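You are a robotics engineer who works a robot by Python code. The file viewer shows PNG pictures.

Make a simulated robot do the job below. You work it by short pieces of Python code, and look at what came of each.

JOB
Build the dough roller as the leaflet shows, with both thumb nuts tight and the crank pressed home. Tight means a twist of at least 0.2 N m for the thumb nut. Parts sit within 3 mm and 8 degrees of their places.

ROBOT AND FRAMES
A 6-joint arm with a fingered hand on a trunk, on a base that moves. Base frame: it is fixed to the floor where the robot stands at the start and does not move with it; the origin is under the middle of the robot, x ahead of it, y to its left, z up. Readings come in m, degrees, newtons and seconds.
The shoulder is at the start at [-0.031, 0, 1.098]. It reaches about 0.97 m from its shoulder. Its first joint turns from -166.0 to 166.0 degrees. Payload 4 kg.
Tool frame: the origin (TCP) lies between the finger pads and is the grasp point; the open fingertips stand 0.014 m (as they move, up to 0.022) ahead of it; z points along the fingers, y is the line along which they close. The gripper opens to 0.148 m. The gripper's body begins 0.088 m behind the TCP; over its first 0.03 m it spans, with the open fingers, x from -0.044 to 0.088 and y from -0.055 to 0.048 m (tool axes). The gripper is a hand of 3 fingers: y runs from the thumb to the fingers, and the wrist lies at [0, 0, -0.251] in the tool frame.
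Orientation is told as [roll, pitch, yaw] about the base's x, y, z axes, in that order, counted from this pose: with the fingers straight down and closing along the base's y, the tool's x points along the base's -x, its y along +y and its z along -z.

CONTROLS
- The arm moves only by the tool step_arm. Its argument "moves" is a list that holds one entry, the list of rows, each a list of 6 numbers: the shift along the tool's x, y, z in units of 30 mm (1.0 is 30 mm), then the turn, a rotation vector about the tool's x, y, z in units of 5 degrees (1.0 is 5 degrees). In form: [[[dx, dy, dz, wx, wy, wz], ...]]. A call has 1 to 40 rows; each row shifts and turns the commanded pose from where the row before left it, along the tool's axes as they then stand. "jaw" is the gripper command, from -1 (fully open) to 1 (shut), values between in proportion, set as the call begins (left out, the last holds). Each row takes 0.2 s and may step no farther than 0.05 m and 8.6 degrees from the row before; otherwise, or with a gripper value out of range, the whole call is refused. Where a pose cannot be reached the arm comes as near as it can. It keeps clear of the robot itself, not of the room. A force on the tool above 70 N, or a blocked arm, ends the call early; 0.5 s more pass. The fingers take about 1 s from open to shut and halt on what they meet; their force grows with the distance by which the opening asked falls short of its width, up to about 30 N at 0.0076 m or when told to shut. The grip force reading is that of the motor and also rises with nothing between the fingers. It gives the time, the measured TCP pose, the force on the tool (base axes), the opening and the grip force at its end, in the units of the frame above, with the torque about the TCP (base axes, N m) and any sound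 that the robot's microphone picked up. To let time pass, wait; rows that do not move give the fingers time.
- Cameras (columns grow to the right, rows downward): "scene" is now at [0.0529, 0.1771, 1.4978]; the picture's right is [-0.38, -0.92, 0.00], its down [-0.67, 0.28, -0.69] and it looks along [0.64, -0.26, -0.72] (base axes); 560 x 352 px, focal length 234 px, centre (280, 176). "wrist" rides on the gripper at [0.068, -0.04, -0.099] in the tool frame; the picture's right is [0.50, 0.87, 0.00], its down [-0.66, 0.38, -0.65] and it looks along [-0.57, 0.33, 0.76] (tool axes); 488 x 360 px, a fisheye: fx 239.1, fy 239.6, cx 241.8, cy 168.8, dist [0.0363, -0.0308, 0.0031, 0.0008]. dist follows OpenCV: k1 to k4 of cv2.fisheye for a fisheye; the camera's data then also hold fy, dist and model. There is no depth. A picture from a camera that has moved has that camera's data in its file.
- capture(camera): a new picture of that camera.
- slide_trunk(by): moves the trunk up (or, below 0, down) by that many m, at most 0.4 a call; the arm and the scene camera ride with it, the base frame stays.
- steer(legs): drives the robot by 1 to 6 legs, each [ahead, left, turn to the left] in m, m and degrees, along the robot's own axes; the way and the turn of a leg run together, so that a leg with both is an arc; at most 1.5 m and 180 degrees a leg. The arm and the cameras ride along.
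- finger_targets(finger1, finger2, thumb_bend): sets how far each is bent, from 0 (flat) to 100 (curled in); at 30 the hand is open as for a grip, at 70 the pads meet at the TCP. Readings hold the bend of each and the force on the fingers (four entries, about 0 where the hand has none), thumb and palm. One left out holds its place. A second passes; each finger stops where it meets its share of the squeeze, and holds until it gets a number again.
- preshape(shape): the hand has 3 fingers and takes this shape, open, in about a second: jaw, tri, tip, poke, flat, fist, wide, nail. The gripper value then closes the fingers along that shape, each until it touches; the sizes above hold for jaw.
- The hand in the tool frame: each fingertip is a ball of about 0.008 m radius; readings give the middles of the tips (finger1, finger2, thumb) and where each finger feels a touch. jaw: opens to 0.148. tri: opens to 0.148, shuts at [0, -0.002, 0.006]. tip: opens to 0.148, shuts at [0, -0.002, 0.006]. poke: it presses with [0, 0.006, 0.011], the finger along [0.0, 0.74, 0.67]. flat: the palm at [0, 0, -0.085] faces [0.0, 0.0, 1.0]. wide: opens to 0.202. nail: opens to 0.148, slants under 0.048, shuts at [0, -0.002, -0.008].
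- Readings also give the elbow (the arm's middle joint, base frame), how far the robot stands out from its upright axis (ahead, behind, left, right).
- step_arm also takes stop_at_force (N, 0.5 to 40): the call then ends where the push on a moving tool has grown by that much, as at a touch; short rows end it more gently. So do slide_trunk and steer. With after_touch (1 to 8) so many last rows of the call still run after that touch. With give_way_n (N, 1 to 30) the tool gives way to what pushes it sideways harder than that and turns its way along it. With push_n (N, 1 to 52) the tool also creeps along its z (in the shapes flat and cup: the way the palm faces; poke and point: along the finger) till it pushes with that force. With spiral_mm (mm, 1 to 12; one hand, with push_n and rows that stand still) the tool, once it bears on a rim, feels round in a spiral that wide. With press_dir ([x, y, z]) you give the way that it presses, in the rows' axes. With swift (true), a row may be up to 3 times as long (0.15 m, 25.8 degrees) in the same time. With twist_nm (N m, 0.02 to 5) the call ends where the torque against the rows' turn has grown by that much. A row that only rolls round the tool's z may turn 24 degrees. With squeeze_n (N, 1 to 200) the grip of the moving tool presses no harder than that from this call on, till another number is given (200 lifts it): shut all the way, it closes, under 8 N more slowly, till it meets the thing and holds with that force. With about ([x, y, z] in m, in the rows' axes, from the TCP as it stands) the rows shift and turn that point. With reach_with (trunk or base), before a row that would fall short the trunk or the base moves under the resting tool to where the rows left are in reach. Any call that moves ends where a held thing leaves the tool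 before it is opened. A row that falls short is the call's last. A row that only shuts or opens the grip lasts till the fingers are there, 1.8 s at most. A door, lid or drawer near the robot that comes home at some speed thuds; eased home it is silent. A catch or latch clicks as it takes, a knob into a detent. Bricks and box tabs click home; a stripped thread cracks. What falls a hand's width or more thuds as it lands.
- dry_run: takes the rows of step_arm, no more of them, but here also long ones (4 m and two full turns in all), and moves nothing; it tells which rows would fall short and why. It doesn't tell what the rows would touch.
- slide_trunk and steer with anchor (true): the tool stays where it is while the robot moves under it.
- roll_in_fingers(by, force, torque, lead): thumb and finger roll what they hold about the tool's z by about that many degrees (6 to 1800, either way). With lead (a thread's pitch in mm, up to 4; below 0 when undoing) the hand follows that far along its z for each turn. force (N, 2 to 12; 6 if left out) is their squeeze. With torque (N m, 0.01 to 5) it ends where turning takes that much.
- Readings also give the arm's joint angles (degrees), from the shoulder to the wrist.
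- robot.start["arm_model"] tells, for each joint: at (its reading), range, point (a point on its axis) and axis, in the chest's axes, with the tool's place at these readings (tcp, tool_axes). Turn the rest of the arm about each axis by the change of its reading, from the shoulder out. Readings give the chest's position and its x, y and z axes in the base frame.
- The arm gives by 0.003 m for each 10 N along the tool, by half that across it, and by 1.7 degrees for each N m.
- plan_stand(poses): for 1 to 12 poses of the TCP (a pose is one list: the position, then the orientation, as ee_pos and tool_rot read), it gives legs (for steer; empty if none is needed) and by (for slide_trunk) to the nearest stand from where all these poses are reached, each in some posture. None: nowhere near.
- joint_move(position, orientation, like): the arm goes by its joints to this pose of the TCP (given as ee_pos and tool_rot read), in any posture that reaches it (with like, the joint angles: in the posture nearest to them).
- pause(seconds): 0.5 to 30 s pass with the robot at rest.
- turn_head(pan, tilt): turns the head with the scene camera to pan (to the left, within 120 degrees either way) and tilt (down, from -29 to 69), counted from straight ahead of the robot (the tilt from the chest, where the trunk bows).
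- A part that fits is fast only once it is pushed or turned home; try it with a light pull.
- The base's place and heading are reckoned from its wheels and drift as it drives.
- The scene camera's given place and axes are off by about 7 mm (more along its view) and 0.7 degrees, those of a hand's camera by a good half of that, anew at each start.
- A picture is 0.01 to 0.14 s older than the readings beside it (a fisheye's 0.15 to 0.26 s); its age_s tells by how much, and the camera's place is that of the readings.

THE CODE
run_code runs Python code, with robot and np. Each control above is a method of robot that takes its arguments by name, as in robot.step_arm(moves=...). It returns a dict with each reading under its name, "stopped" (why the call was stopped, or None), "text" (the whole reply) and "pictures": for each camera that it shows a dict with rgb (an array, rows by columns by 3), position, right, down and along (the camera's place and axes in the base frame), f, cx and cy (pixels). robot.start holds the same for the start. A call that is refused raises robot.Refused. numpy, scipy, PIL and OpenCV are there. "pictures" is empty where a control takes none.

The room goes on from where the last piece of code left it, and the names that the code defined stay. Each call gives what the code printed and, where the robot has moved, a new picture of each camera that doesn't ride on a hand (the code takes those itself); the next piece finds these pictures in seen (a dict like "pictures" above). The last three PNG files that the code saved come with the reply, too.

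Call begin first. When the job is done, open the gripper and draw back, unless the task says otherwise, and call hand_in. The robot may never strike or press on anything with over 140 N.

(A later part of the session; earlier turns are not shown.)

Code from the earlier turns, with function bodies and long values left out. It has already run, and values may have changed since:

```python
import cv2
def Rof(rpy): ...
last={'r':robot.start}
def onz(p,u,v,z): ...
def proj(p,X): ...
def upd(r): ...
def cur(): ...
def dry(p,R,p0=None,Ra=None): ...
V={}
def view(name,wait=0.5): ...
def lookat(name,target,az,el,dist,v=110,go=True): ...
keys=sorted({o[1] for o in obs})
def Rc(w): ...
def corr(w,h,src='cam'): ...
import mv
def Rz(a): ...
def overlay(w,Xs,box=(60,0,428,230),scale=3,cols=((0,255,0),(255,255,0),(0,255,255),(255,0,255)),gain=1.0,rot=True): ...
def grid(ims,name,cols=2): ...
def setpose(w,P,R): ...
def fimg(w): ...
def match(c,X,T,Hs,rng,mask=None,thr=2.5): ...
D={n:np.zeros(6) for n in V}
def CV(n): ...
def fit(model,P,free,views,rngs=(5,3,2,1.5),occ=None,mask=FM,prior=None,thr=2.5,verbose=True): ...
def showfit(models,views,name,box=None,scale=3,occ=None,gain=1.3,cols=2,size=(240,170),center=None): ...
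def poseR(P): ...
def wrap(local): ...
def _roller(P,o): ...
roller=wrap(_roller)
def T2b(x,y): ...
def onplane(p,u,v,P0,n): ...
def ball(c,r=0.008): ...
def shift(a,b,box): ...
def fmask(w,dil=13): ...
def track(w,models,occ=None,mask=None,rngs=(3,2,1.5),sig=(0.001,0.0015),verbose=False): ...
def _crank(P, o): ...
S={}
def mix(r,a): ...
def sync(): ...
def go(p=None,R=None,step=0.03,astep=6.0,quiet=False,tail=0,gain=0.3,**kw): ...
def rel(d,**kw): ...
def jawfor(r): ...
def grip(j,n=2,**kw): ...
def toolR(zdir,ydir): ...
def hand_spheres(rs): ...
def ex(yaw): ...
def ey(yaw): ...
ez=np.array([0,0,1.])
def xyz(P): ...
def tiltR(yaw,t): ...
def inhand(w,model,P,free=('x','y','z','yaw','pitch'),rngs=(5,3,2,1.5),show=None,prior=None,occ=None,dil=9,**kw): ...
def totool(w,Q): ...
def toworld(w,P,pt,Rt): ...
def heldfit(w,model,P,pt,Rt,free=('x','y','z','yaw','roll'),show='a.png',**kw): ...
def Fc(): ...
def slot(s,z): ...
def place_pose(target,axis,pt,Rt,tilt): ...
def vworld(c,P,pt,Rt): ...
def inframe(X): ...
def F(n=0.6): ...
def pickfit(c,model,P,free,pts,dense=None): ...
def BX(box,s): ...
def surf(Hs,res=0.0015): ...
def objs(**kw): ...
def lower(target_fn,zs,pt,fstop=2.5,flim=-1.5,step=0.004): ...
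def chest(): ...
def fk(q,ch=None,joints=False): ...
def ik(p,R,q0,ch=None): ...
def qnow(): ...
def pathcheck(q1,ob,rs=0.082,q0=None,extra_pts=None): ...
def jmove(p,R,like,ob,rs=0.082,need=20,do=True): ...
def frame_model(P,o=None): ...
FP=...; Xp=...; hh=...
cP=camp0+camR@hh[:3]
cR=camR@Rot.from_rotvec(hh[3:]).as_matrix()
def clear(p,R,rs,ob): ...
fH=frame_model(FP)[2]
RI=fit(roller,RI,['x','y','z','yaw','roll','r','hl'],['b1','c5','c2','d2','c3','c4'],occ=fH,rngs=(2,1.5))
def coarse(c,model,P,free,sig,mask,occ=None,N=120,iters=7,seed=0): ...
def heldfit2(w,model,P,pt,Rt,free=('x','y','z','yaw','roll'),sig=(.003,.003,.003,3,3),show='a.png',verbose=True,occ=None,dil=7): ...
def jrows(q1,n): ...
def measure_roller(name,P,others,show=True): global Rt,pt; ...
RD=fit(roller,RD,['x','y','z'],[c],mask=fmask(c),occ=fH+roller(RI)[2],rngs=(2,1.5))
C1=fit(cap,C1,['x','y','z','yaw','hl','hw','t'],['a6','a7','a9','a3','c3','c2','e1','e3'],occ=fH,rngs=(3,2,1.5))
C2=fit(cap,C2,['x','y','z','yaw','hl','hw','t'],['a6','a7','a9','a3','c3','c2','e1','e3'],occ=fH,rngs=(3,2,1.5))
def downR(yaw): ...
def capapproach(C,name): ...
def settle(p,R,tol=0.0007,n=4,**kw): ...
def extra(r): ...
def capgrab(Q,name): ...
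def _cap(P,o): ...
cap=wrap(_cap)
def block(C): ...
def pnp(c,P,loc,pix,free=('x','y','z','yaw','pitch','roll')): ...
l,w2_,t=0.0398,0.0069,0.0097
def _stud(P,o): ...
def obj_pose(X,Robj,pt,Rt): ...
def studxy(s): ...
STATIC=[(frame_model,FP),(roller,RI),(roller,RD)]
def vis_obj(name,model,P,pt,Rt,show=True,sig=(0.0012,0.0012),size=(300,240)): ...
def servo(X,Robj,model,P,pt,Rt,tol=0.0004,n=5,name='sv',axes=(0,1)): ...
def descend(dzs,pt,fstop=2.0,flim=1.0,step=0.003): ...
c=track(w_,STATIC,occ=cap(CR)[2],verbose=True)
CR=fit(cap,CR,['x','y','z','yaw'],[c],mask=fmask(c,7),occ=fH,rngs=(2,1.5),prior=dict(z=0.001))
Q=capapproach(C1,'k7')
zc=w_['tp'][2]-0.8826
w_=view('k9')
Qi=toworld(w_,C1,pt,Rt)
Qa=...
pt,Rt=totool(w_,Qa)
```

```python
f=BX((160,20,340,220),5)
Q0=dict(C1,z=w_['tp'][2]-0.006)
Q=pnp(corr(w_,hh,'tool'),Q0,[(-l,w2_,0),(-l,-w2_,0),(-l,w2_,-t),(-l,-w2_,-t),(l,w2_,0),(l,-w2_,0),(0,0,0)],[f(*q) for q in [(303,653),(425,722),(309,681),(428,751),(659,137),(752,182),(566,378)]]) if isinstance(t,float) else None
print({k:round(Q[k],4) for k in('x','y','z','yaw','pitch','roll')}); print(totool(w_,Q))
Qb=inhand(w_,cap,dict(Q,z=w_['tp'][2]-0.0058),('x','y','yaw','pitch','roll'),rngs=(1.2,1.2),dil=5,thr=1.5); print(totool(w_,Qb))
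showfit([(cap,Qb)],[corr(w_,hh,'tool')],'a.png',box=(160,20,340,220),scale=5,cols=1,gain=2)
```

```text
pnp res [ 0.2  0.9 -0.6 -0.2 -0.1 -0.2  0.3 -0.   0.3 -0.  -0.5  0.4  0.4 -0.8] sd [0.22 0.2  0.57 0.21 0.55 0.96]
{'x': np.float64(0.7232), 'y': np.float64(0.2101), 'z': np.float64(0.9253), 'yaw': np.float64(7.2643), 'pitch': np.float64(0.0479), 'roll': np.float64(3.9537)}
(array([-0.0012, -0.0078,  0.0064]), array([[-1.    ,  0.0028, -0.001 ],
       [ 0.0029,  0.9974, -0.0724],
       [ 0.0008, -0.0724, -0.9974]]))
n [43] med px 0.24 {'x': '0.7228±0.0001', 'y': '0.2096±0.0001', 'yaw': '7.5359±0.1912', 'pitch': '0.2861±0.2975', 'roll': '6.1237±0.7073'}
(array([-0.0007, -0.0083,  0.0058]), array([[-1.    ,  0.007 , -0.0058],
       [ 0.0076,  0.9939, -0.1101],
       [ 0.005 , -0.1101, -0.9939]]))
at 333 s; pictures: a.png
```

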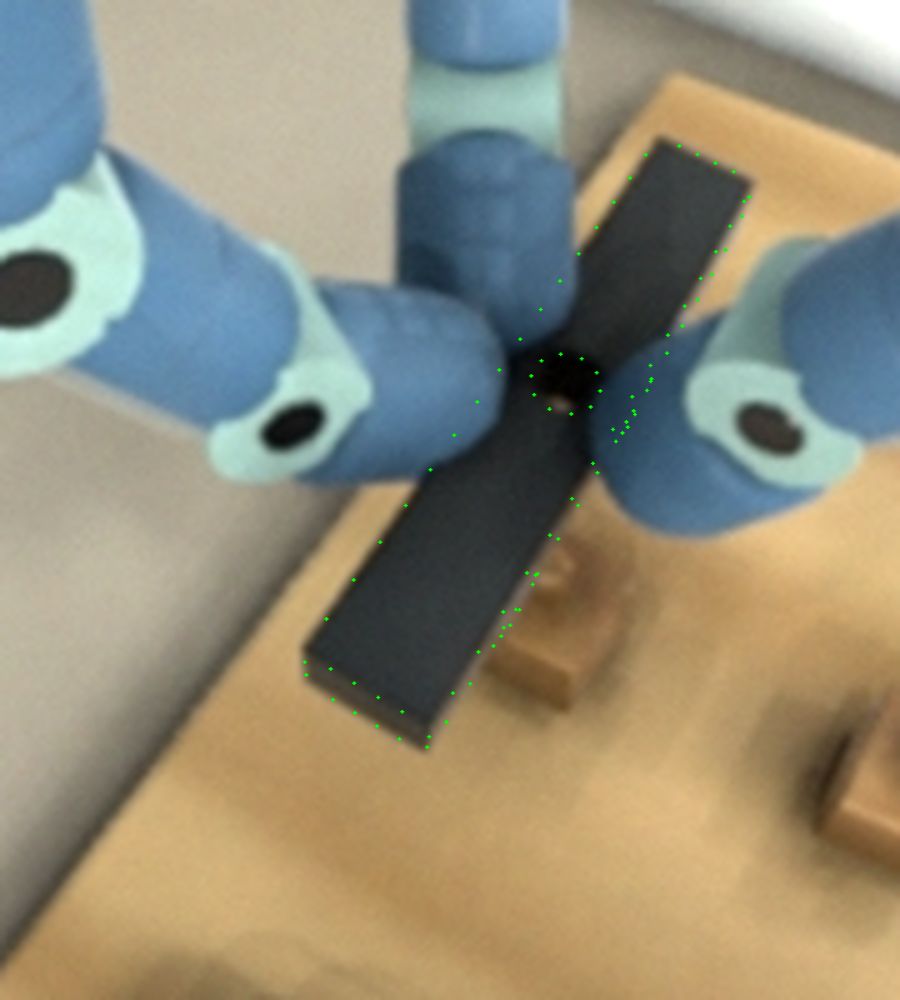

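```python
Qb['roll']=5.6; pt,Rt=totool(w_,Qb)
CR.update(z=0.9568); STATIC=[(frame_model,FP),(roller,RI),(roller,RD)]
go(S['p']+[0,0,0.08],quiet=True,step=0.015)
go(*obj_pose(studxy(1)+1.003*ez,Rz(FP['yaw']),pt,Rt),step=0.015,astep=3)
w_=view('k10'); Qc=inhand(w_,cap,toworld(w_,C1,pt,Rt),('x','y','yaw','pitch','roll'),rngs=(1.5,1.2),dil=5,thr=1.5); print(totool(w_,Qc))
go(*obj_pose(studxy(1)+0.984*ez,Rz(FP['yaw']),pt,Rt),step=0.008,stop_at_force=2)
d=servo(studxy(1)+0.983*ez,None,cap,C1,pt,Rt,tol=0.0005); print(d)
```

```text
go err[0.6 0.4 0.6] t 338.2 pos [0.738, 0.0064, 1.0086] rot [-5.9, -0.3, -3.1] F [0.3, 0.0, -1.0] T [-0.01, 0.03, 0.01] w 0.0156 gf 10.2 ff [0.1, 0.0, 0.0, 0.0, 9.2, 0.1]  
n [46] med px 0.24 {'x': '0.7376±0.0001', 'y': '-0.0017±0.0001', 'yaw': '-0.1620±0.1644', 'pitch': '0.3467±0.3032', 'roll': '-0.3595±0.7073'}
(array([-0.0008, -0.0082,  0.0058]), array([[-0.9999,  0.0043, -0.0114],
       [ 0.0054,  0.9955, -0.0945],
       [ 0.011 , -0.0945, -0.9955]]))
go err[ 2.  -1.2  0.1] t 339.8 pos [0.7394, 0.0048, 0.9891] rot [-5.9, -0.3, -3.1] F [0.2, 0.4, -0.5] T [0.0, -0.01, 0.0] w 0.0156 gf 10.0 ff [0.0, 0.0, 0.0, 0.0, 9.2, 0.1]  
sv read [0.0019 0.0768 0.9843] vis [0.0017 0.0778 0.9853] rot [-0.1  0.   0.1] F [-0.03, -0.06, -0.03]
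sv read [-0.      0.0785  0.9819] vis [-0.0005  0.0783  0.9822] rot [-0.1  0.   0.1] F [-0.16, -0.11, 0.28]
[ 0.0004 -0.0003  0.0008]
at 341 s; pictures: scene, a.png
```

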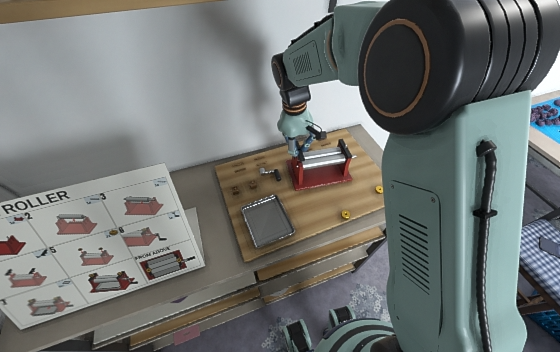

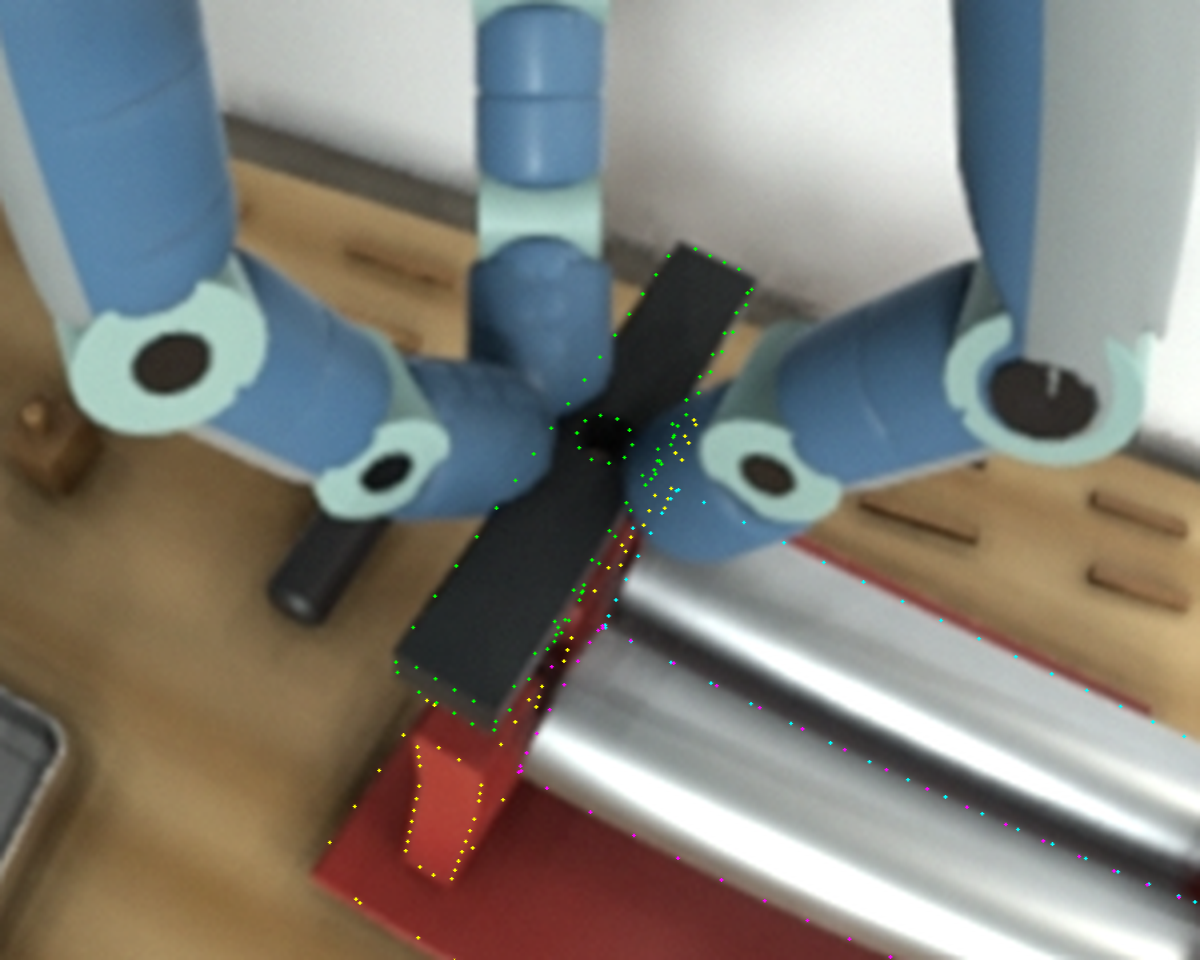

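```python
descend([0.008,0.006,0.006,0.004,0.002,0.002,0.002],pt)
c,Qv=vis_obj('k11',cap,C1,pt,Rt)
```

```text
[0.0001 0.0779 0.9732] [ 0.05 -0.19  0.05] [ 0.    0.04 -0.03] 0.0156 [None, None, [-0.0001, -0.0151, 0.0073]]
[-0.0013  0.0774  0.9681] [-0.36 -0.04 -0.18] [0.02 0.   0.  ] 0.0156 [None, None, [-0.0005, -0.0155, 0.0072]]
[-0.0007  0.0784  0.9624] [-0.31  0.12 -0.12] [-0.02 -0.04  0.01] 0.0157 [None, None, [0.0001, -0.0143, 0.0072]]
[-0.0007  0.0787  0.9583] [ 0.07  0.09 -0.2 ] [ 0.02 -0.06  0.02] 0.0157 [None, None, [-0.0004, -0.0151, 0.0067]]
[-0.0013  0.0777  0.9562] [ 0.21 -0.11  1.29] [-0.02 -0.01 -0.01] 0.0157 [None, None, [0.0001, -0.0149, 0.0074]]
k11 read [-0.0013  0.0777  0.9562] vis [-0.0006  0.0782  0.9564] rot [-0.1  0.   0. ] F [0.45, 0.1, 0.91]
at 349 s; pictures: scene, a.png
```

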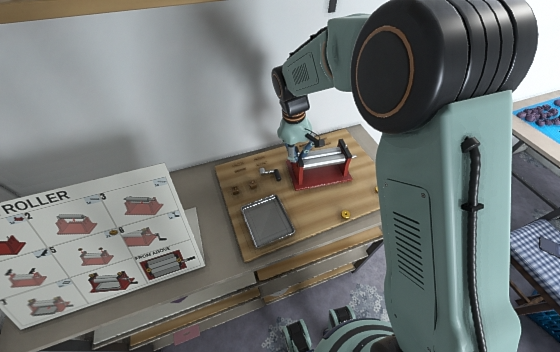

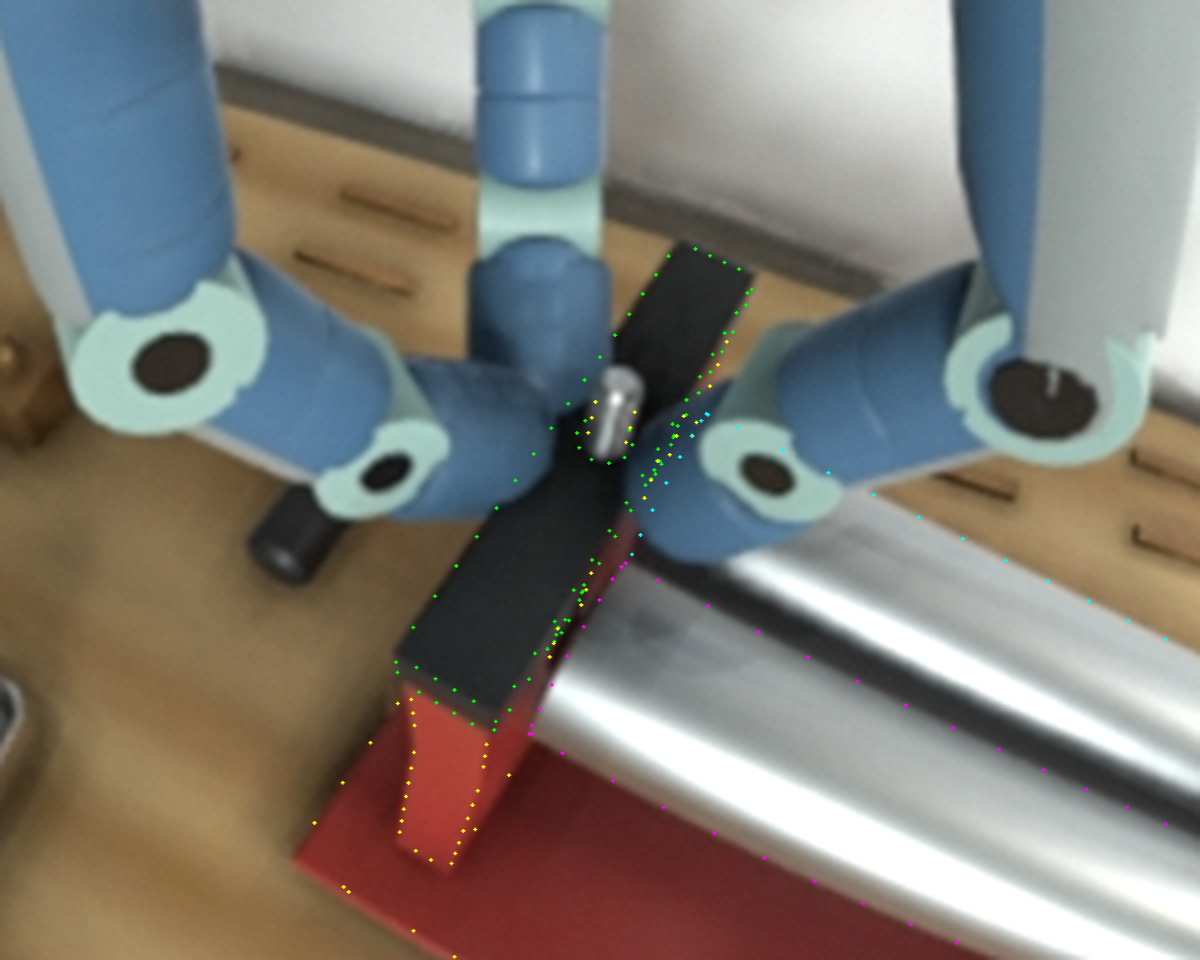

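```python
grip(jawfor(0.030),n=5); sync()
rel([0,0,0.05],step=0.01,stop_at_force=3,quiet=True)
CL=dict(C1,x=studxy(1)[0],y=studxy(1)[1],z=0.9568,yaw=FP['yaw'])
OF=objs(f=(frame_model,FP),i=(roller,RI),d=(roller,RD),cl=(cap,CL),cr=(cap,CR))
PT=dict(zip(keys,Xp)); print(PT['n1'],PT['n2'])
go([0.60,-0.08,1.01],Rof([0,0,-30]),quiet=True,jaw=-1.0)
for nm,k,az,el in (('n1a','n1',0,58),('n1b','n1',-60,48),('n2a','n2',-10,58),('n2b','n2',45,52)):
    p,R=lookat(nm,[PT[k][0],PT[k][1],0.862],az,el,0.165,v=90); c=clear(p,R,0.082,OF); print(c)
    if min(v[0] if isinstance(v,tuple) else v for v in c.values())>15:
        go(p,R,quiet=True); view(nm); fimg(V[nm]); D[nm]=np.zeros(6)
ims=[]
for nm in ('n1a','n1b','n2a','n2b'):
    if nm in V: ims.append(overlay(V[nm],[],(204,50,284,130),8,gain=1.2))
grid(ims,'a.png')
```

```text
grip t 350.8 pos [0.7361, 0.0057, 0.9607] rot [-5.9, -0.3, -3.1] F [0.4, -0.4, -0.5] T [0.01, 0.02, 0.0] w 0.0449 gf 0.0 ff [0.0, 0.1, 0.0, 0.0, 0.0, 0.1]  
   tips [[0.0248, 0.0151, 0.0059], [-0.0258, 0.015, 0.0065], [0.0007, -0.0301, 0.0061]]
[ 0.55   -0.0973  0.8688] [ 0.6029 -0.2425  0.8704]
n1a [ 0.5564 -0.0984  0.9194] [  5.  -9. -30.] tipz [0.907 0.928 0.907] wall 0.296 wrist [ 0.51 -0.1   1.17] every row is in reach
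{'f': (57.2, 29), 'i': (84.9, 29), 'd': (52.3, 29), 'cl': (99.6, 29), 'cr': (65.4, 29), 'board': 41.9, 'wall': 272.4}
n1b [ 0.5472 -0.0947  0.9196] [ 10. -17. -92.] tipz [0.9   0.942 0.9  ] wall 0.337 wrist [ 0.5  -0.02  1.16] every row is in reach
{'f': (77.7, 14), 'i': (136.1, 29), 'd': (103.9, 29), 'cl': (106.6, 9), 'cr': (92.7, 29), 'board': 35.4, 'wall': 315.2}
n2a [ 0.609  -0.2447  0.9194] [  5.  -9. -40.] tipz [0.907 0.928 0.907] wall 0.26 wrist [ 0.57 -0.24  1.17] every row is in reach
{'f': (81.9, 14), 'i': (93.8, 29), 'd': (56.1, 29), 'cl': (190.7, 13), 'cr': (81.0, 21), 'board': 41.9, 'wall': 233.1}
n2b [ 0.6039 -0.2431  0.9198] [  8. -14.  14.] tipz [0.903 0.937 0.903] wall 0.282 wrist [ 0.55 -0.29  1.16] every row is in reach
{'f': (26.8, 29), 'i': (69.0, 29), 'd': (37.8, 29), 'cl': (171.6, 29), 'cr': (26.6, 29), 'board': 38.2, 'wall': 256.6}
at 365 s; pictures: scene, a.png
```

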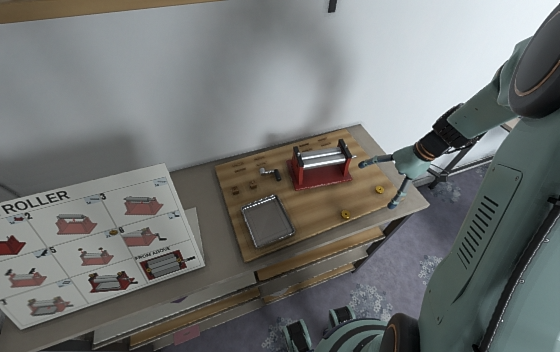

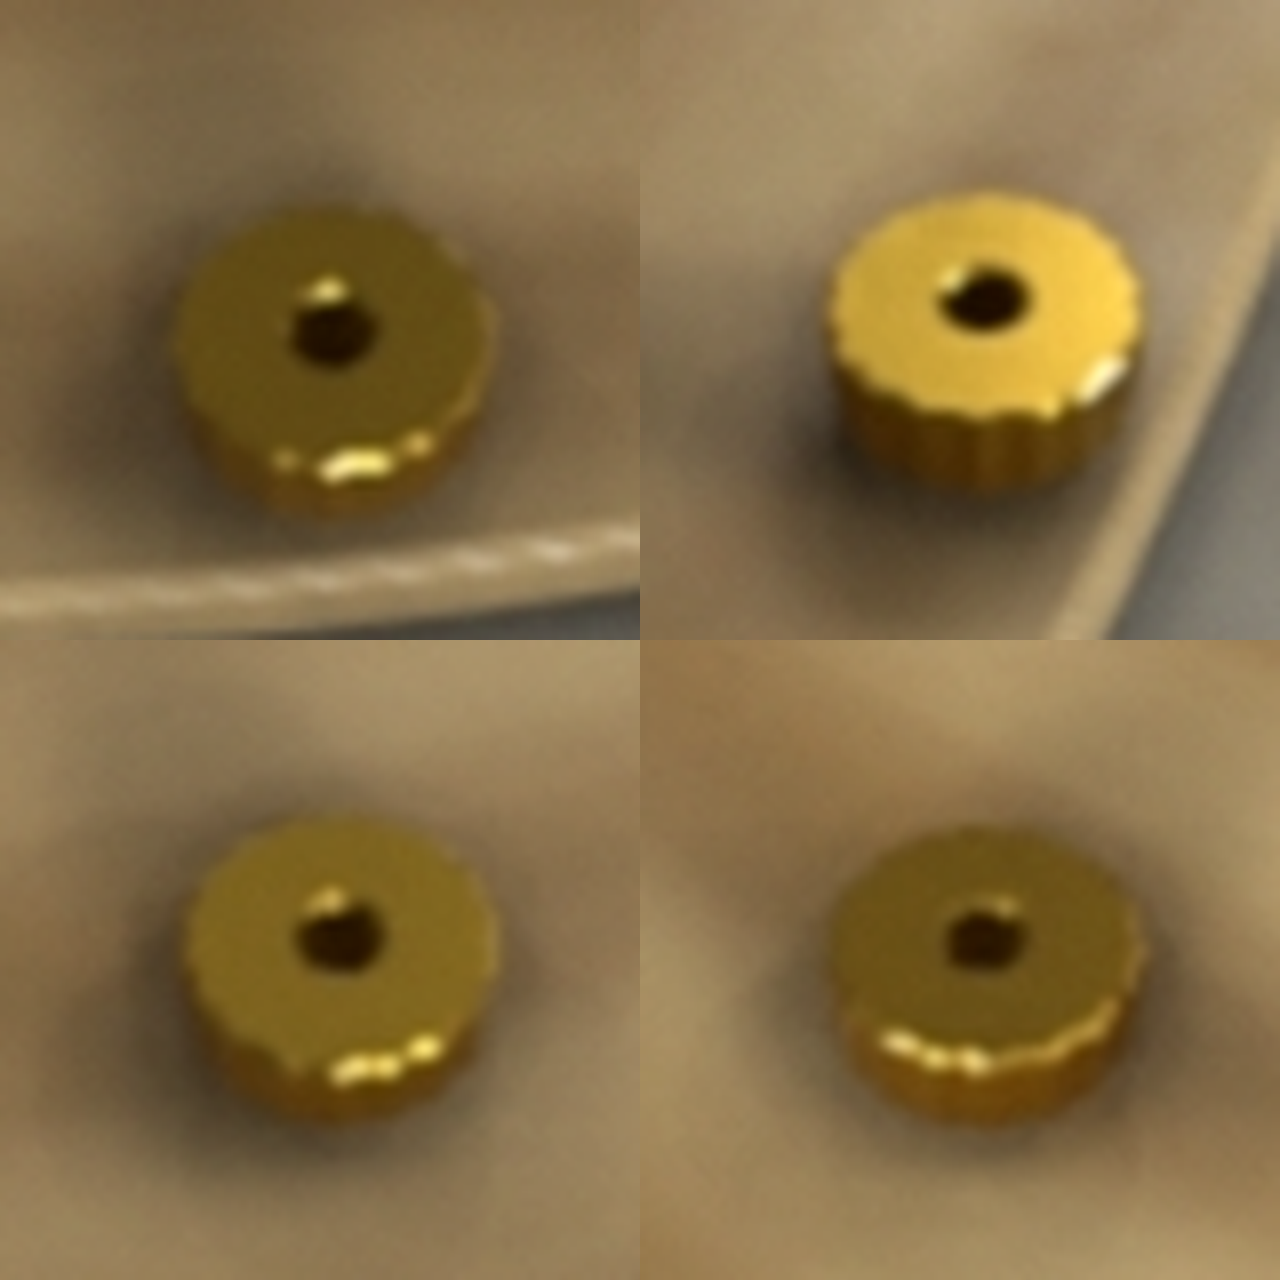

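```python
def _nut(P,o):
    r,h=P['r'],P['h']
    return [mv.circ((0,0,0),(0,0,1),r,32),mv.circ((0,0,-h),(0,0,1),r,32),mv.circ((0,0,0),(0,0,1),P['rh'],12)]+mv.sil((0,0,0),(0,0,-h),r,o,3,0.25),[mv.cylv((0,0,-h),(0,0,0),r*1.003)]
nut=wrap(_nut)
N1=dict(x=PT['n1'][0],y=PT['n1'][1],z=0.8665,yaw=0.,pitch=0.,roll=0.,r=0.0125,h=0.012,rh=0.0033); N2=dict(N1,x=PT['n2'][0],y=PT['n2'][1])
N1=fit(nut,N1,['x','y','z','r','h'],['n1a','n1b','a8','a10'],rngs=(4,3,2,1.5))
N2=fit(nut,N2,['x','y','z','r','h'],['n2a','n2b','a8'],rngs=(4,3,2,1.5))
ims=[]
for nm,N in (('n1a',N1),('n1b',N1),('n2a',N2),('n2b',N2)):
    c=CV(nm); X,T,Hs=nut(N,c['position']); ims.append(overlay(c,[X[~mv.hidden(c['position'],X,[mv.hull(h) for h in Hs])]],(204,50,284,130),8,gain=1.2))
grid(ims,'a.png')
```

```text
n [62, 63, 62, 64] med px 0.55 {'x': '0.5497±0.0001', 'y': '-0.0975±0.0001', 'z': '0.8671±0.0002', 'r': '0.0129±0.0001', 'h': '0.0076±0.0004'}
n [62, 35, 65] med px 0.40 {'x': '0.6027±0.0001', 'y': '-0.2435±0.0001', 'z': '0.8681±0.0002', 'r': '0.0125±0.0001', 'h': '0.0107±0.0004'}
at 365 s; pictures: a.png
```

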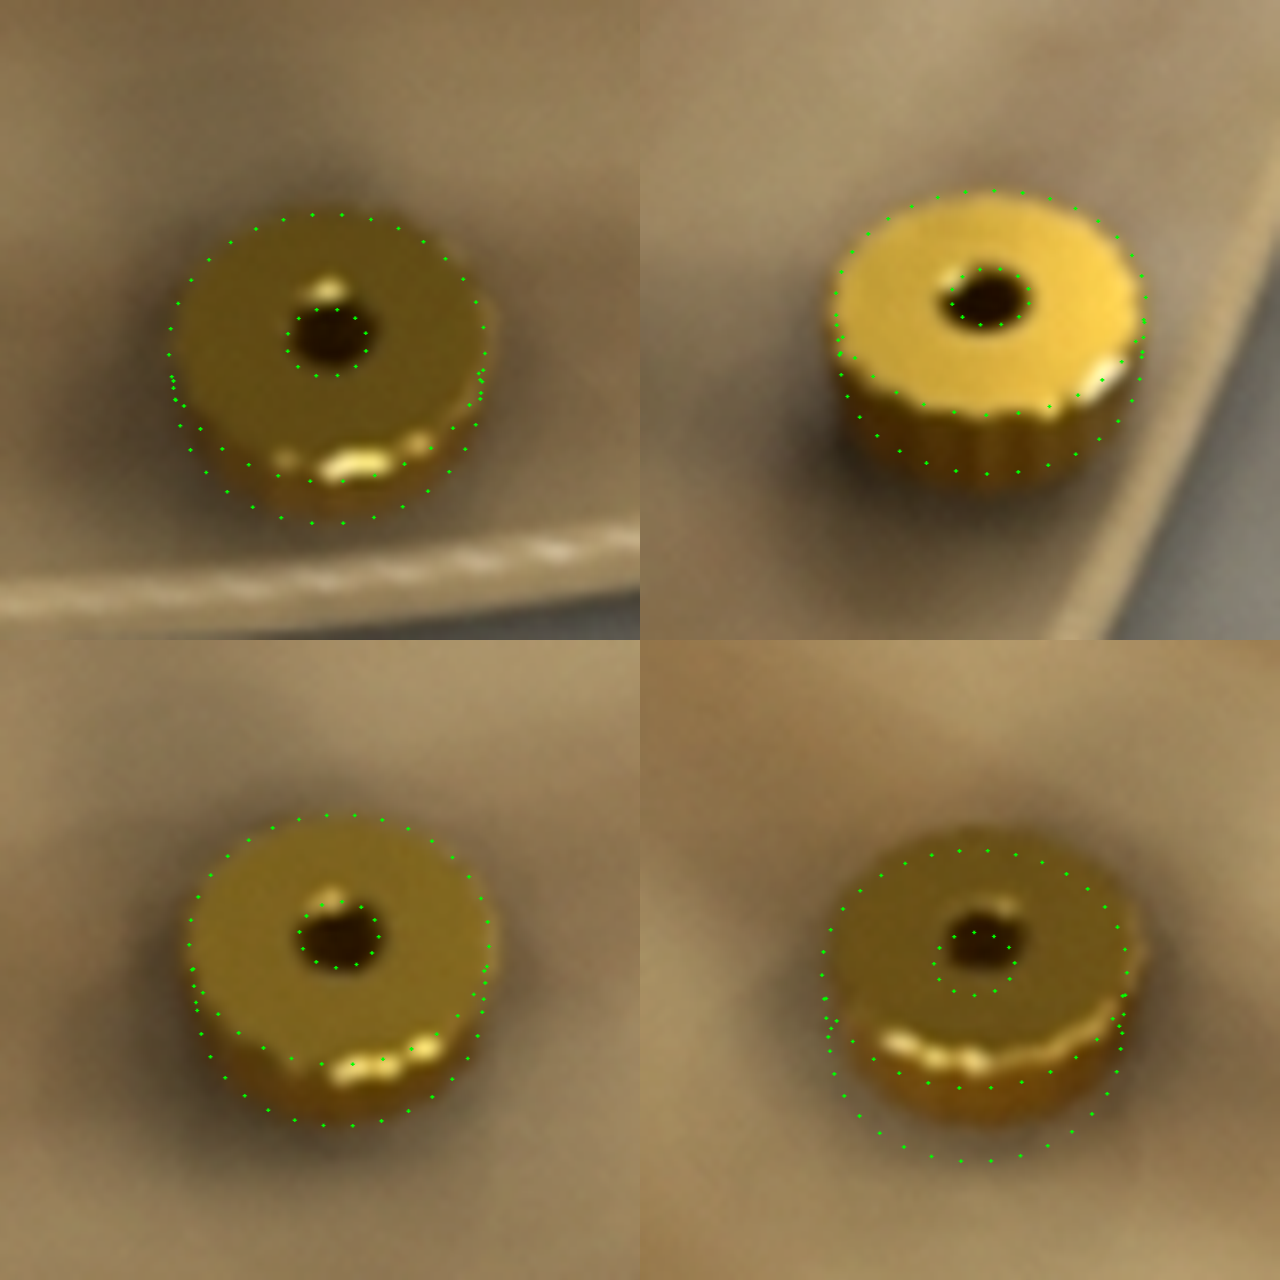

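```python
for N in (N1,N2): N.update(r=0.013,h=0.0105,z=0.866)
Rn=downR(-30)
go([0.58,-0.2,0.95],Rn,quiet=True)
r=upd(robot.preshape(shape='tip')); sync()
def holepix(w,guess,win=9):
    g=cv2.GaussianBlur(w['rgb'].astype(np.float32),(0,0),0.7)[...,0]; u,v=np.round(guess).astype(int)
    sub=g[v-win:v+win+1,u-win:u+win+1]; lo=sub.min(); hi=np.median(sub); m=np.clip(((lo+hi)/2-sub)/(hi-lo)*4+0.5,0,1)
    n,lab=cv2.connectedComponents((m>0).astype(np.uint8)); k=lab.ravel()[sub.argmin()]; m=m*(lab==k)
    yy,xx=np.mgrid[-win:win+1,-win:win+1]; return np.array([u+(m*xx).sum()/m.sum(),v+(m*yy).sum()/m.sum()])
def nutapproach(N,name,Rn):
    go([N['x'],N['y'],0.93],Rn,jaw=jawfor(0.030),quiet=True)
    go([N['x'],N['y'],0.885],Rn,step=0.012,quiet=True)
    w=view(name); c=corr(w,hh,'tool'); fimg(w)
    X=onz(c,*holepix(w,proj(c,xyz(N))[0]),N['z']-0.0003); print('hole',X)
    Q=inhand(w,nut,dict(N,x=X[0],y=X[1]),('x','y'),rngs=(2,1.5),dil=5)
    showfit([(nut,Q)],[c],'a.png',size=(160,130),scale=6,cols=1); return Q
Q=nutapproach(N1,'m1',Rn)
```

```text
hole [ 0.5514 -0.097   0.8657]
n [64] med px 0.39 {'x': '0.5517±0.0001', 'y': '-0.0968±0.0001'}
at 371 s; pictures: scene, a.png
```

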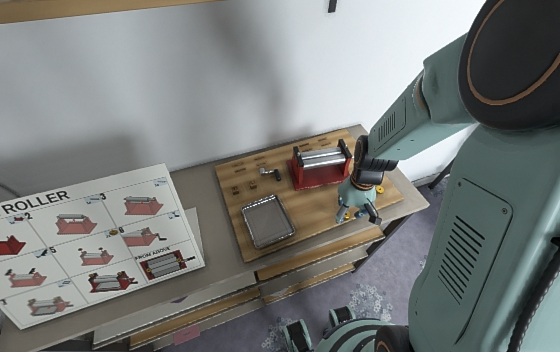

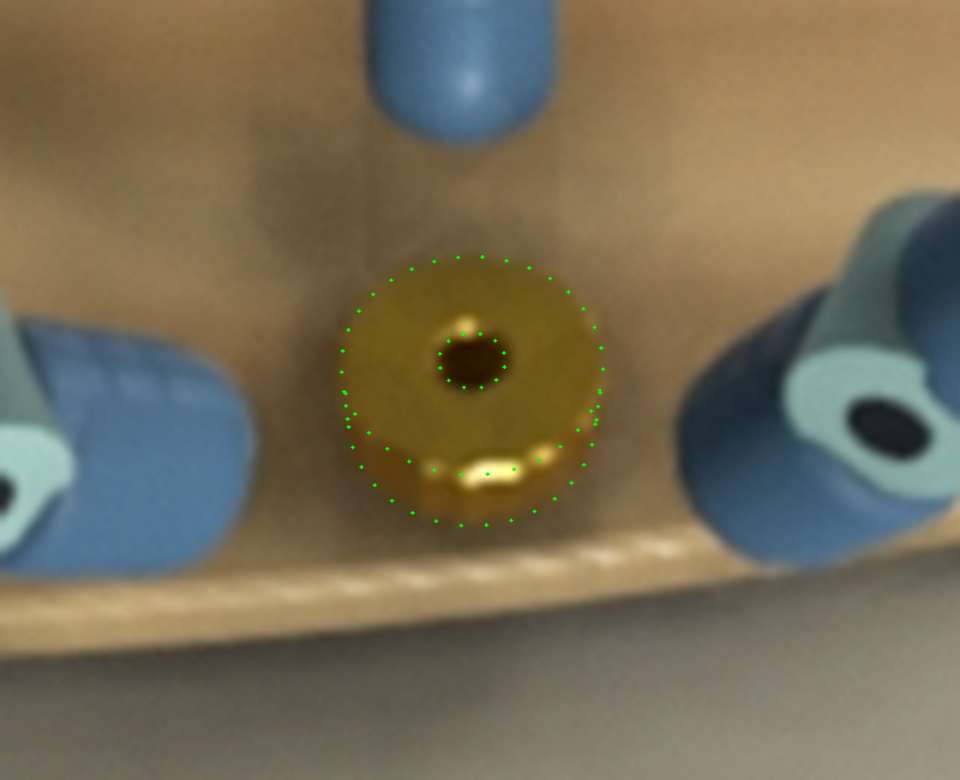

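```python
go([0.5508,-0.097,0.876],Rn,step=0.005,quiet=True)
r=rel([0,0,-0.010],step=0.002,stop_at_force=2); f_,t_=F(); print(cur()[0],f_,last['r'].get('touch'))
w_=view('m2'); c=corr(w_,hh,'tool'); fimg(w_)
hp=holepix(w_,proj(c,[0.5508,-0.097,0.867])[0]); print([onz(c,*hp,z) for z in (0.865,0.867,0.869)])
Q=inhand(w_,nut,dict(N1,x=0.5508,y=-0.097,z=0.867),('x','y','z','h'),rngs=(3,2,1.5),dil=5)
showfit([(nut,Q)],[c],'a.png',size=(160,130),scale=6,cols=1)
```

```text
go err[ 1.3 -0.4  2.4] t 373.6 pos [0.5523, -0.0974, 0.8682] rot [-0.1, 0.2, -29.6] F [-0.4, 0.8, 1.4] T [0.02, 0.01, -0.02] w 0.0434 gf 0.0 ff [0.2, 0.6, 0.0, 0.0, 0.0, 0.0] STOP:stopped in row 5: the force on the tool changed by as much as was asked; the commanded pose now lies on the row's line, as far along as the tool got {'stopped in row 5': "the force on the tool changed by as much as was asked; the commanded pose now lies on the row's line, as far along as the tool got"}
[ 0.5524 -0.0975  0.8682] [-0.04 -0.22  0.3 ] None
[array([ 0.5519, -0.0979,  0.865 ]), array([ 0.5504, -0.0979,  0.867 ]), array([ 0.5489, -0.0979,  0.869 ])]
n [64] med px 0.25 {'x': '0.5505±0.0004', 'y': '-0.0979±0.0001', 'z': '0.8673±0.0005', 'h': '0.0083±0.0004'}
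at 375 s; pictures: scene, a.png
```

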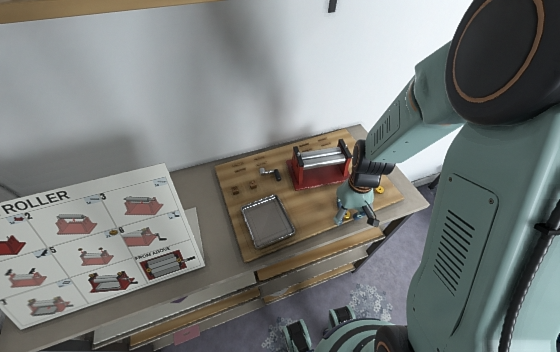

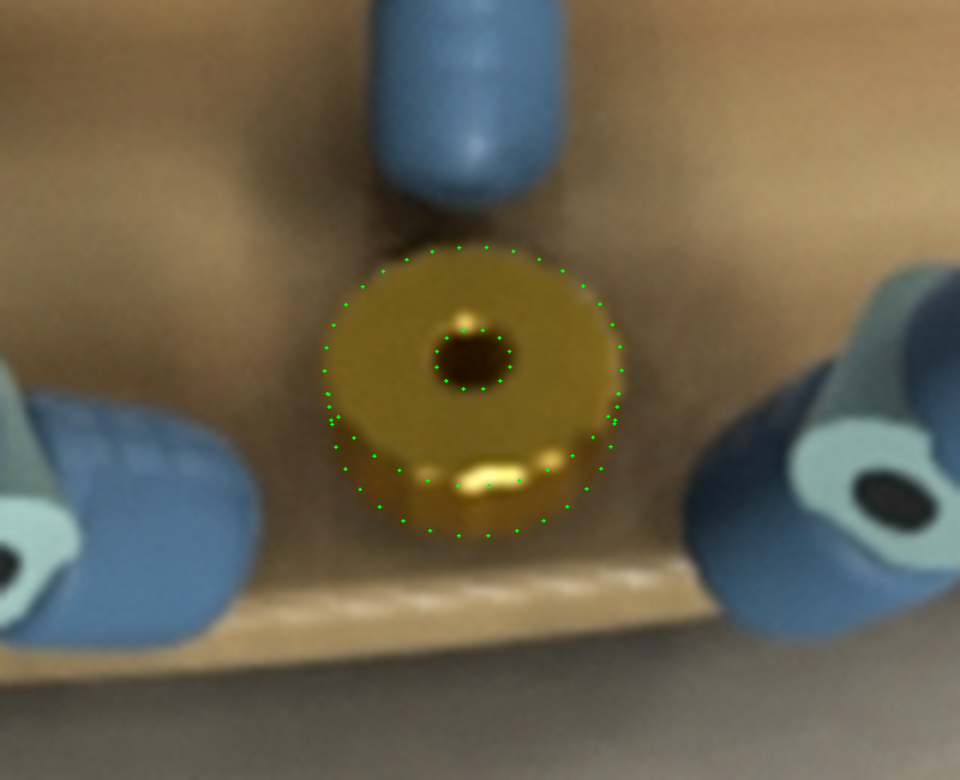

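```python
settle(np.array([0.5512,-0.0979,0.8692]),Rn,tol=0.0006)
r=grip(1.0,n=8,squeeze_n=8); r=upd(robot.pause(seconds=1)); print(r['mean force'],r.get('touch'),r['finger forces'],r['fingertips'])
w0_=view('m3')
rel([0,0,0.012],step=0.004); rel([0,0,0.03],quiet=True)
w_=view('m4'); print(last['r'].get('touch'),last['r']['fingertips'],last['r']['finger forces'])
grid([overlay(x,[],(184,60,304,180),6,gain=1.2) for x in (w0_,w_)],'a.png')
```

```text
settle err [0.  0.  0.4] [-0.1, 0.3, -30.2] [0.9, 0.3, 1.0]
grip t 379.9 pos [0.5512, -0.0979, 0.8696] rot [-0.1, 0.2, -30.2] F [0.3, 0.5, 0.4] T [0.01, 0.01, 0.01] w 0.0205 gf 5.1 ff [5.4, 4.5, 0.0, 0.0, 5.4, 0.0]  
   tips [[0.0166, 0.01, 0.0056], [-0.0158, 0.0089, 0.0054], [-0.0003, -0.0164, 0.0059]]
[0.01, -0.27, 0.22] [[0.0112, 0.0066, 0.0056], [-0.0112, 0.0075, 0.0063], [0.0003, -0.0109, 0.0061]] [5.5, 4.3, 0.0, 0.0, 5.5, 0.1] [[0.0166, 0.01, 0.0056], [-0.0158, 0.0089, 0.0054], [-0.0003, -0.0164, 0.0059]]
go err[-0.5  0.4 -0.2] t 382.3 pos [0.5507, -0.0975, 0.8812] rot [-0.1, 0.2, -30.2] F [0.1, -0.1, 0.3] T [0.04, -0.04, 0.03] w 0.0206 gf 5.9 ff [6.3, 4.8, 0.1, 0.0, 5.3, 0.0]  
[[0.0118, 0.0066, 0.0061], [-0.0106, 0.0061, 0.0045], [-0.0006, -0.0122, 0.006]] [[0.0166, 0.01, 0.0056], [-0.0161, 0.0088, 0.0047], [-0.0003, -0.0164, 0.0059]] [6.2, 4.8, 0.0, 0.0, 5.3, 0.1]
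at 384 s; pictures: scene, a.png
```

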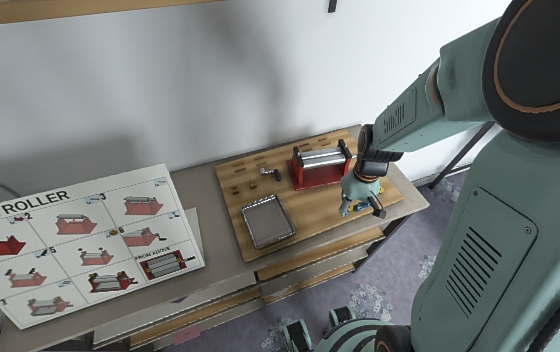

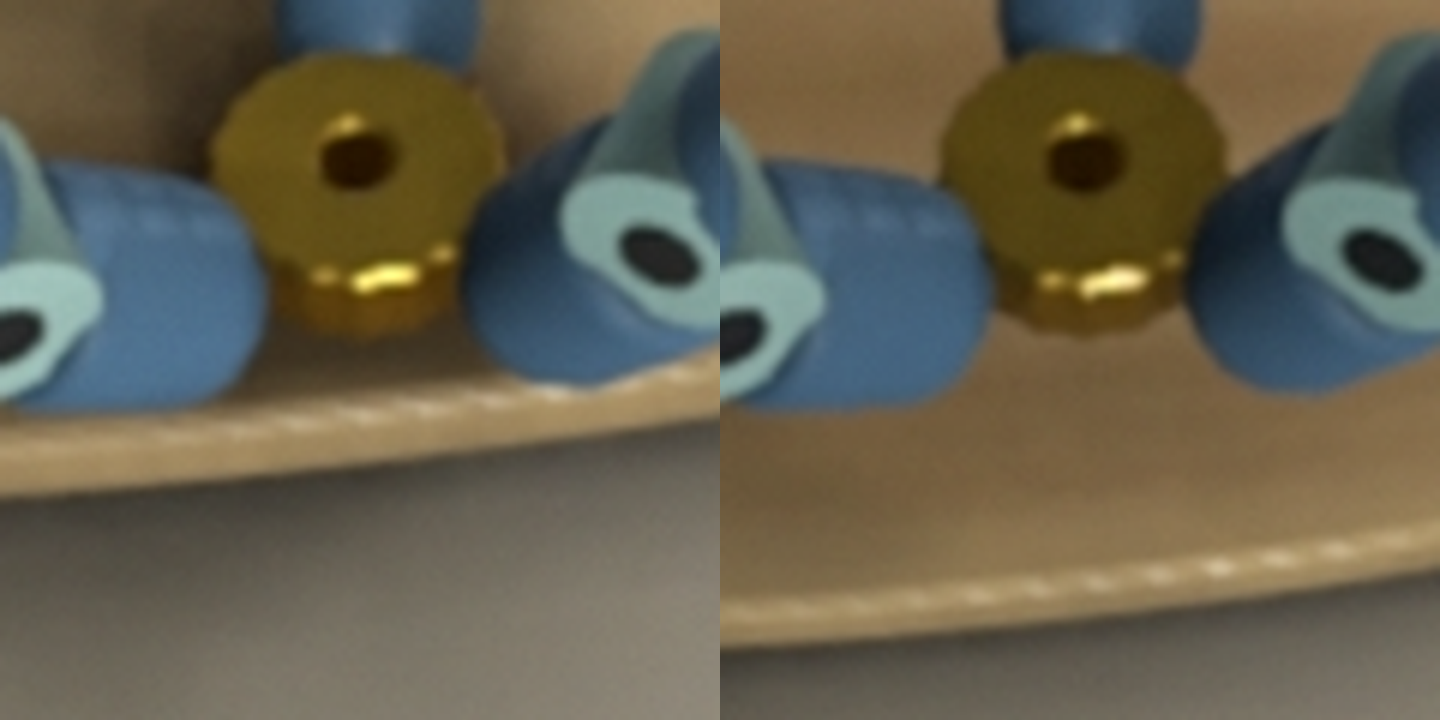

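```python
def nut_in_hand(w):
    fimg(w); ct=setpose(w,cP,cR); hp=holepix(w,proj(ct,[0,0.001,0.004])[0])
    tp=np.array(w['tips']); A=np.c_[2*tp[:,:2],np.ones(3)]; s=np.linalg.solve(A,(tp[:,:2]**2).sum(1))
    print('tips centre',s[:2],'hole ray at z .002/.004/.006',[onplane(ct,*hp,[0,0,z],ez)[:2] for z in (0.002,0.004,0.006)])
    Q=inhand(w,nut,toworld(w,N1,np.array([0,0.001,0.004]),np.diag([1.,-1,-1])),('x','y','z','pitch','roll','h'),rngs=(3,2,1.5),dil=5,prior=dict(pitch=3,roll=3))
    print(totool(w,Q)); return Q,hp,ct
Q,hp,ct=nut_in_hand(w_)
showfit([(nut,Q)],[corr(w_,hh,'tool')],'b.png',size=(120,120),scale=6,cols=1)
STATIC=[(frame_model,FP),(roller,RI),(roller,RD),(cap,CL),(cap,CR)]
go([0.60,-0.08,1.005],quiet=True)
Rs=downR(72); p=studxy(1)+1.005*ez; print(ik(p,Rs,[0,15,0,105,0,50,-160]),dry(p,Rs))
go(p,Rs); print(qnow())
```

```text
tips centre [0.0005 0.0017] hole ray at z .002/.004/.006 [array([0.0006, 0.0009]), array([-0.0007,  0.0016]), array([-0.002 ,  0.0024])]
n [35] med px 0.10 {'x': '0.5519±0.0009', 'y': '-0.0963±0.0001', 'z': '0.9093±0.0012', 'pitch': '-4.1210±2.0775', 'roll': '2.2271±1.6837', 'h': '0.0084±0.0007'}
(array([0.0002, 0.0013, 0.0026]), array([[ 0.9991, -0.0028,  0.0428],
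       [ 0.0002, -0.9976, -0.0696],
       [ 0.0429,  0.0695, -0.9967]]))
(array([   0.3,   20.9,    0. ,   91.8,    0.1,   58.5, -162.3]), 0.0) every row is in reach
fingertips at the last pose, as now bent (base frame): [[0.723, -0.016, 0.999], [0.734, 0.015, 1.0], [0.754, -0.008, 0.999]]
go err[-1.2  0.7  0.3] t 388.7 pos [0.7364, -0.0022, 1.0053] rot [0.1, 0.1, 72.3] F [0.3, 0.2, 0.2] T [-0.01, 0.0, 0.0] w 0.0195 gf 5.5 ff [5.8, 4.2, 0.0, 0.0, 6.1, 0.1]  
[   0.3   21.     0.    91.6    0.    58.6 -162.6]
at 389 s; pictures: scene, b.png
```

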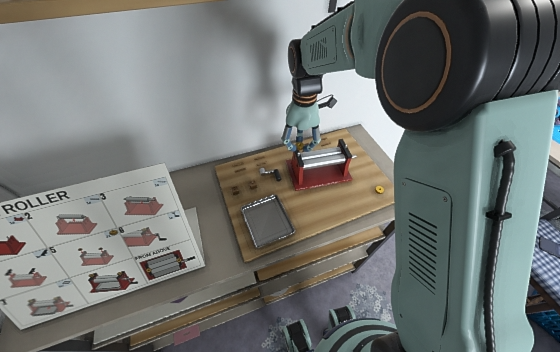

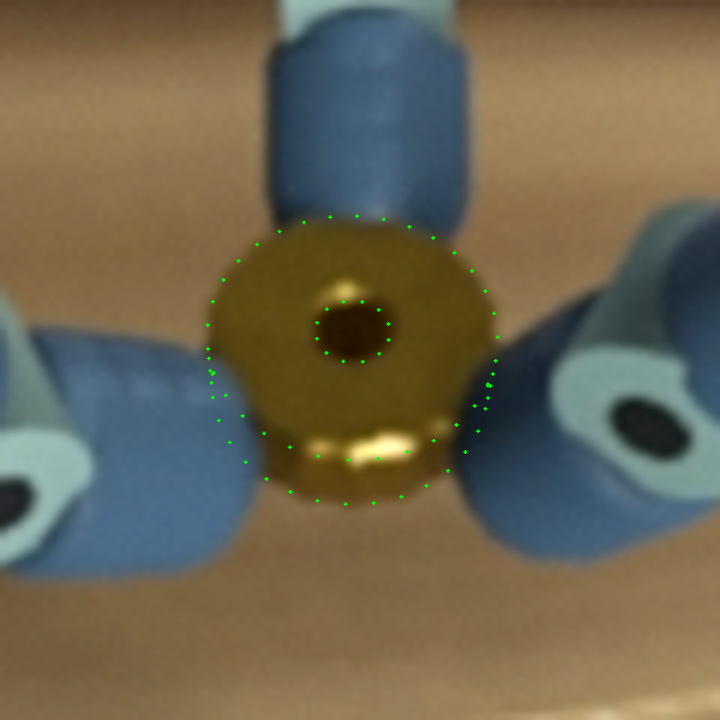

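```python
w_=view('m5'); Q,hp,ct=nut_in_hand(w_)
ptn=onplane(ct,*hp,[0,0,0.0026],ez); print(ptn); Rtn=np.diag([1.,-1,-1])
go(studxy(1)+0.990*ez-Rs@[ptn[0],ptn[1],0],Rs,step=0.006,stop_at_force=2)
d=servo(studxy(1)+(0.989-0.0026)*ez,None,nut,N1,ptn,Rtn,tol=0.0004,n=6); print(d)
```

```text
tips centre [0.0006 0.0016] hole ray at z .002/.004/.006 [array([0.0009, 0.0013]), array([-0.0004,  0.0021]), array([-0.0017,  0.0029])]
n [34] med px 0.18 {'x': '0.7341±0.0002', 'y': '0.0002±0.0010', 'z': '0.9999±0.0013', 'pitch': '1.5997±1.6605', 'roll': '3.7452±2.0044', 'h': '0.0128±0.0012'}
(array([-0.0017,  0.0028,  0.0055]), array([[ 0.9986, -0.0003,  0.0537],
       [ 0.0022, -0.9989, -0.0465],
       [ 0.0536,  0.0465, -0.9975]]))
[0.0005 0.0015 0.0026]
go err[ 0.1 -0.7  0.6] t 390.2 pos [0.7394, -0.0036, 0.9906] rot [0.0, 0.0, 72.2] F [-0.2, 0.0, -0.1] T [0.0, -0.02, -0.05] w 0.0191 gf 6.1 ff [5.3, 4.2, 0.0, 0.1, 5.7, 0.1]  
sv read [0.0004 0.0773 0.988 ] vis [0.0009 0.0781 0.9883] rot [  -0.2   -0.1 -105.3] F [0.17, -0.23, -0.62]
sv read [-0.001   0.0768  0.9853] vis [-0.0006  0.077   0.9865] rot [  -0.1   -0.1 -105.1] F [-0.16, -0.28, -0.64]
sv read [-0.0008  0.0767  0.9865] vis [-0.0001  0.0782  0.9863] rot [  -0.1   -0.2 -105.3] F [-0.26, 0.34, -0.65]
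[ 0.0001 -0.0002  0.0001]
at 393 s; pictures: scene, a.png
```

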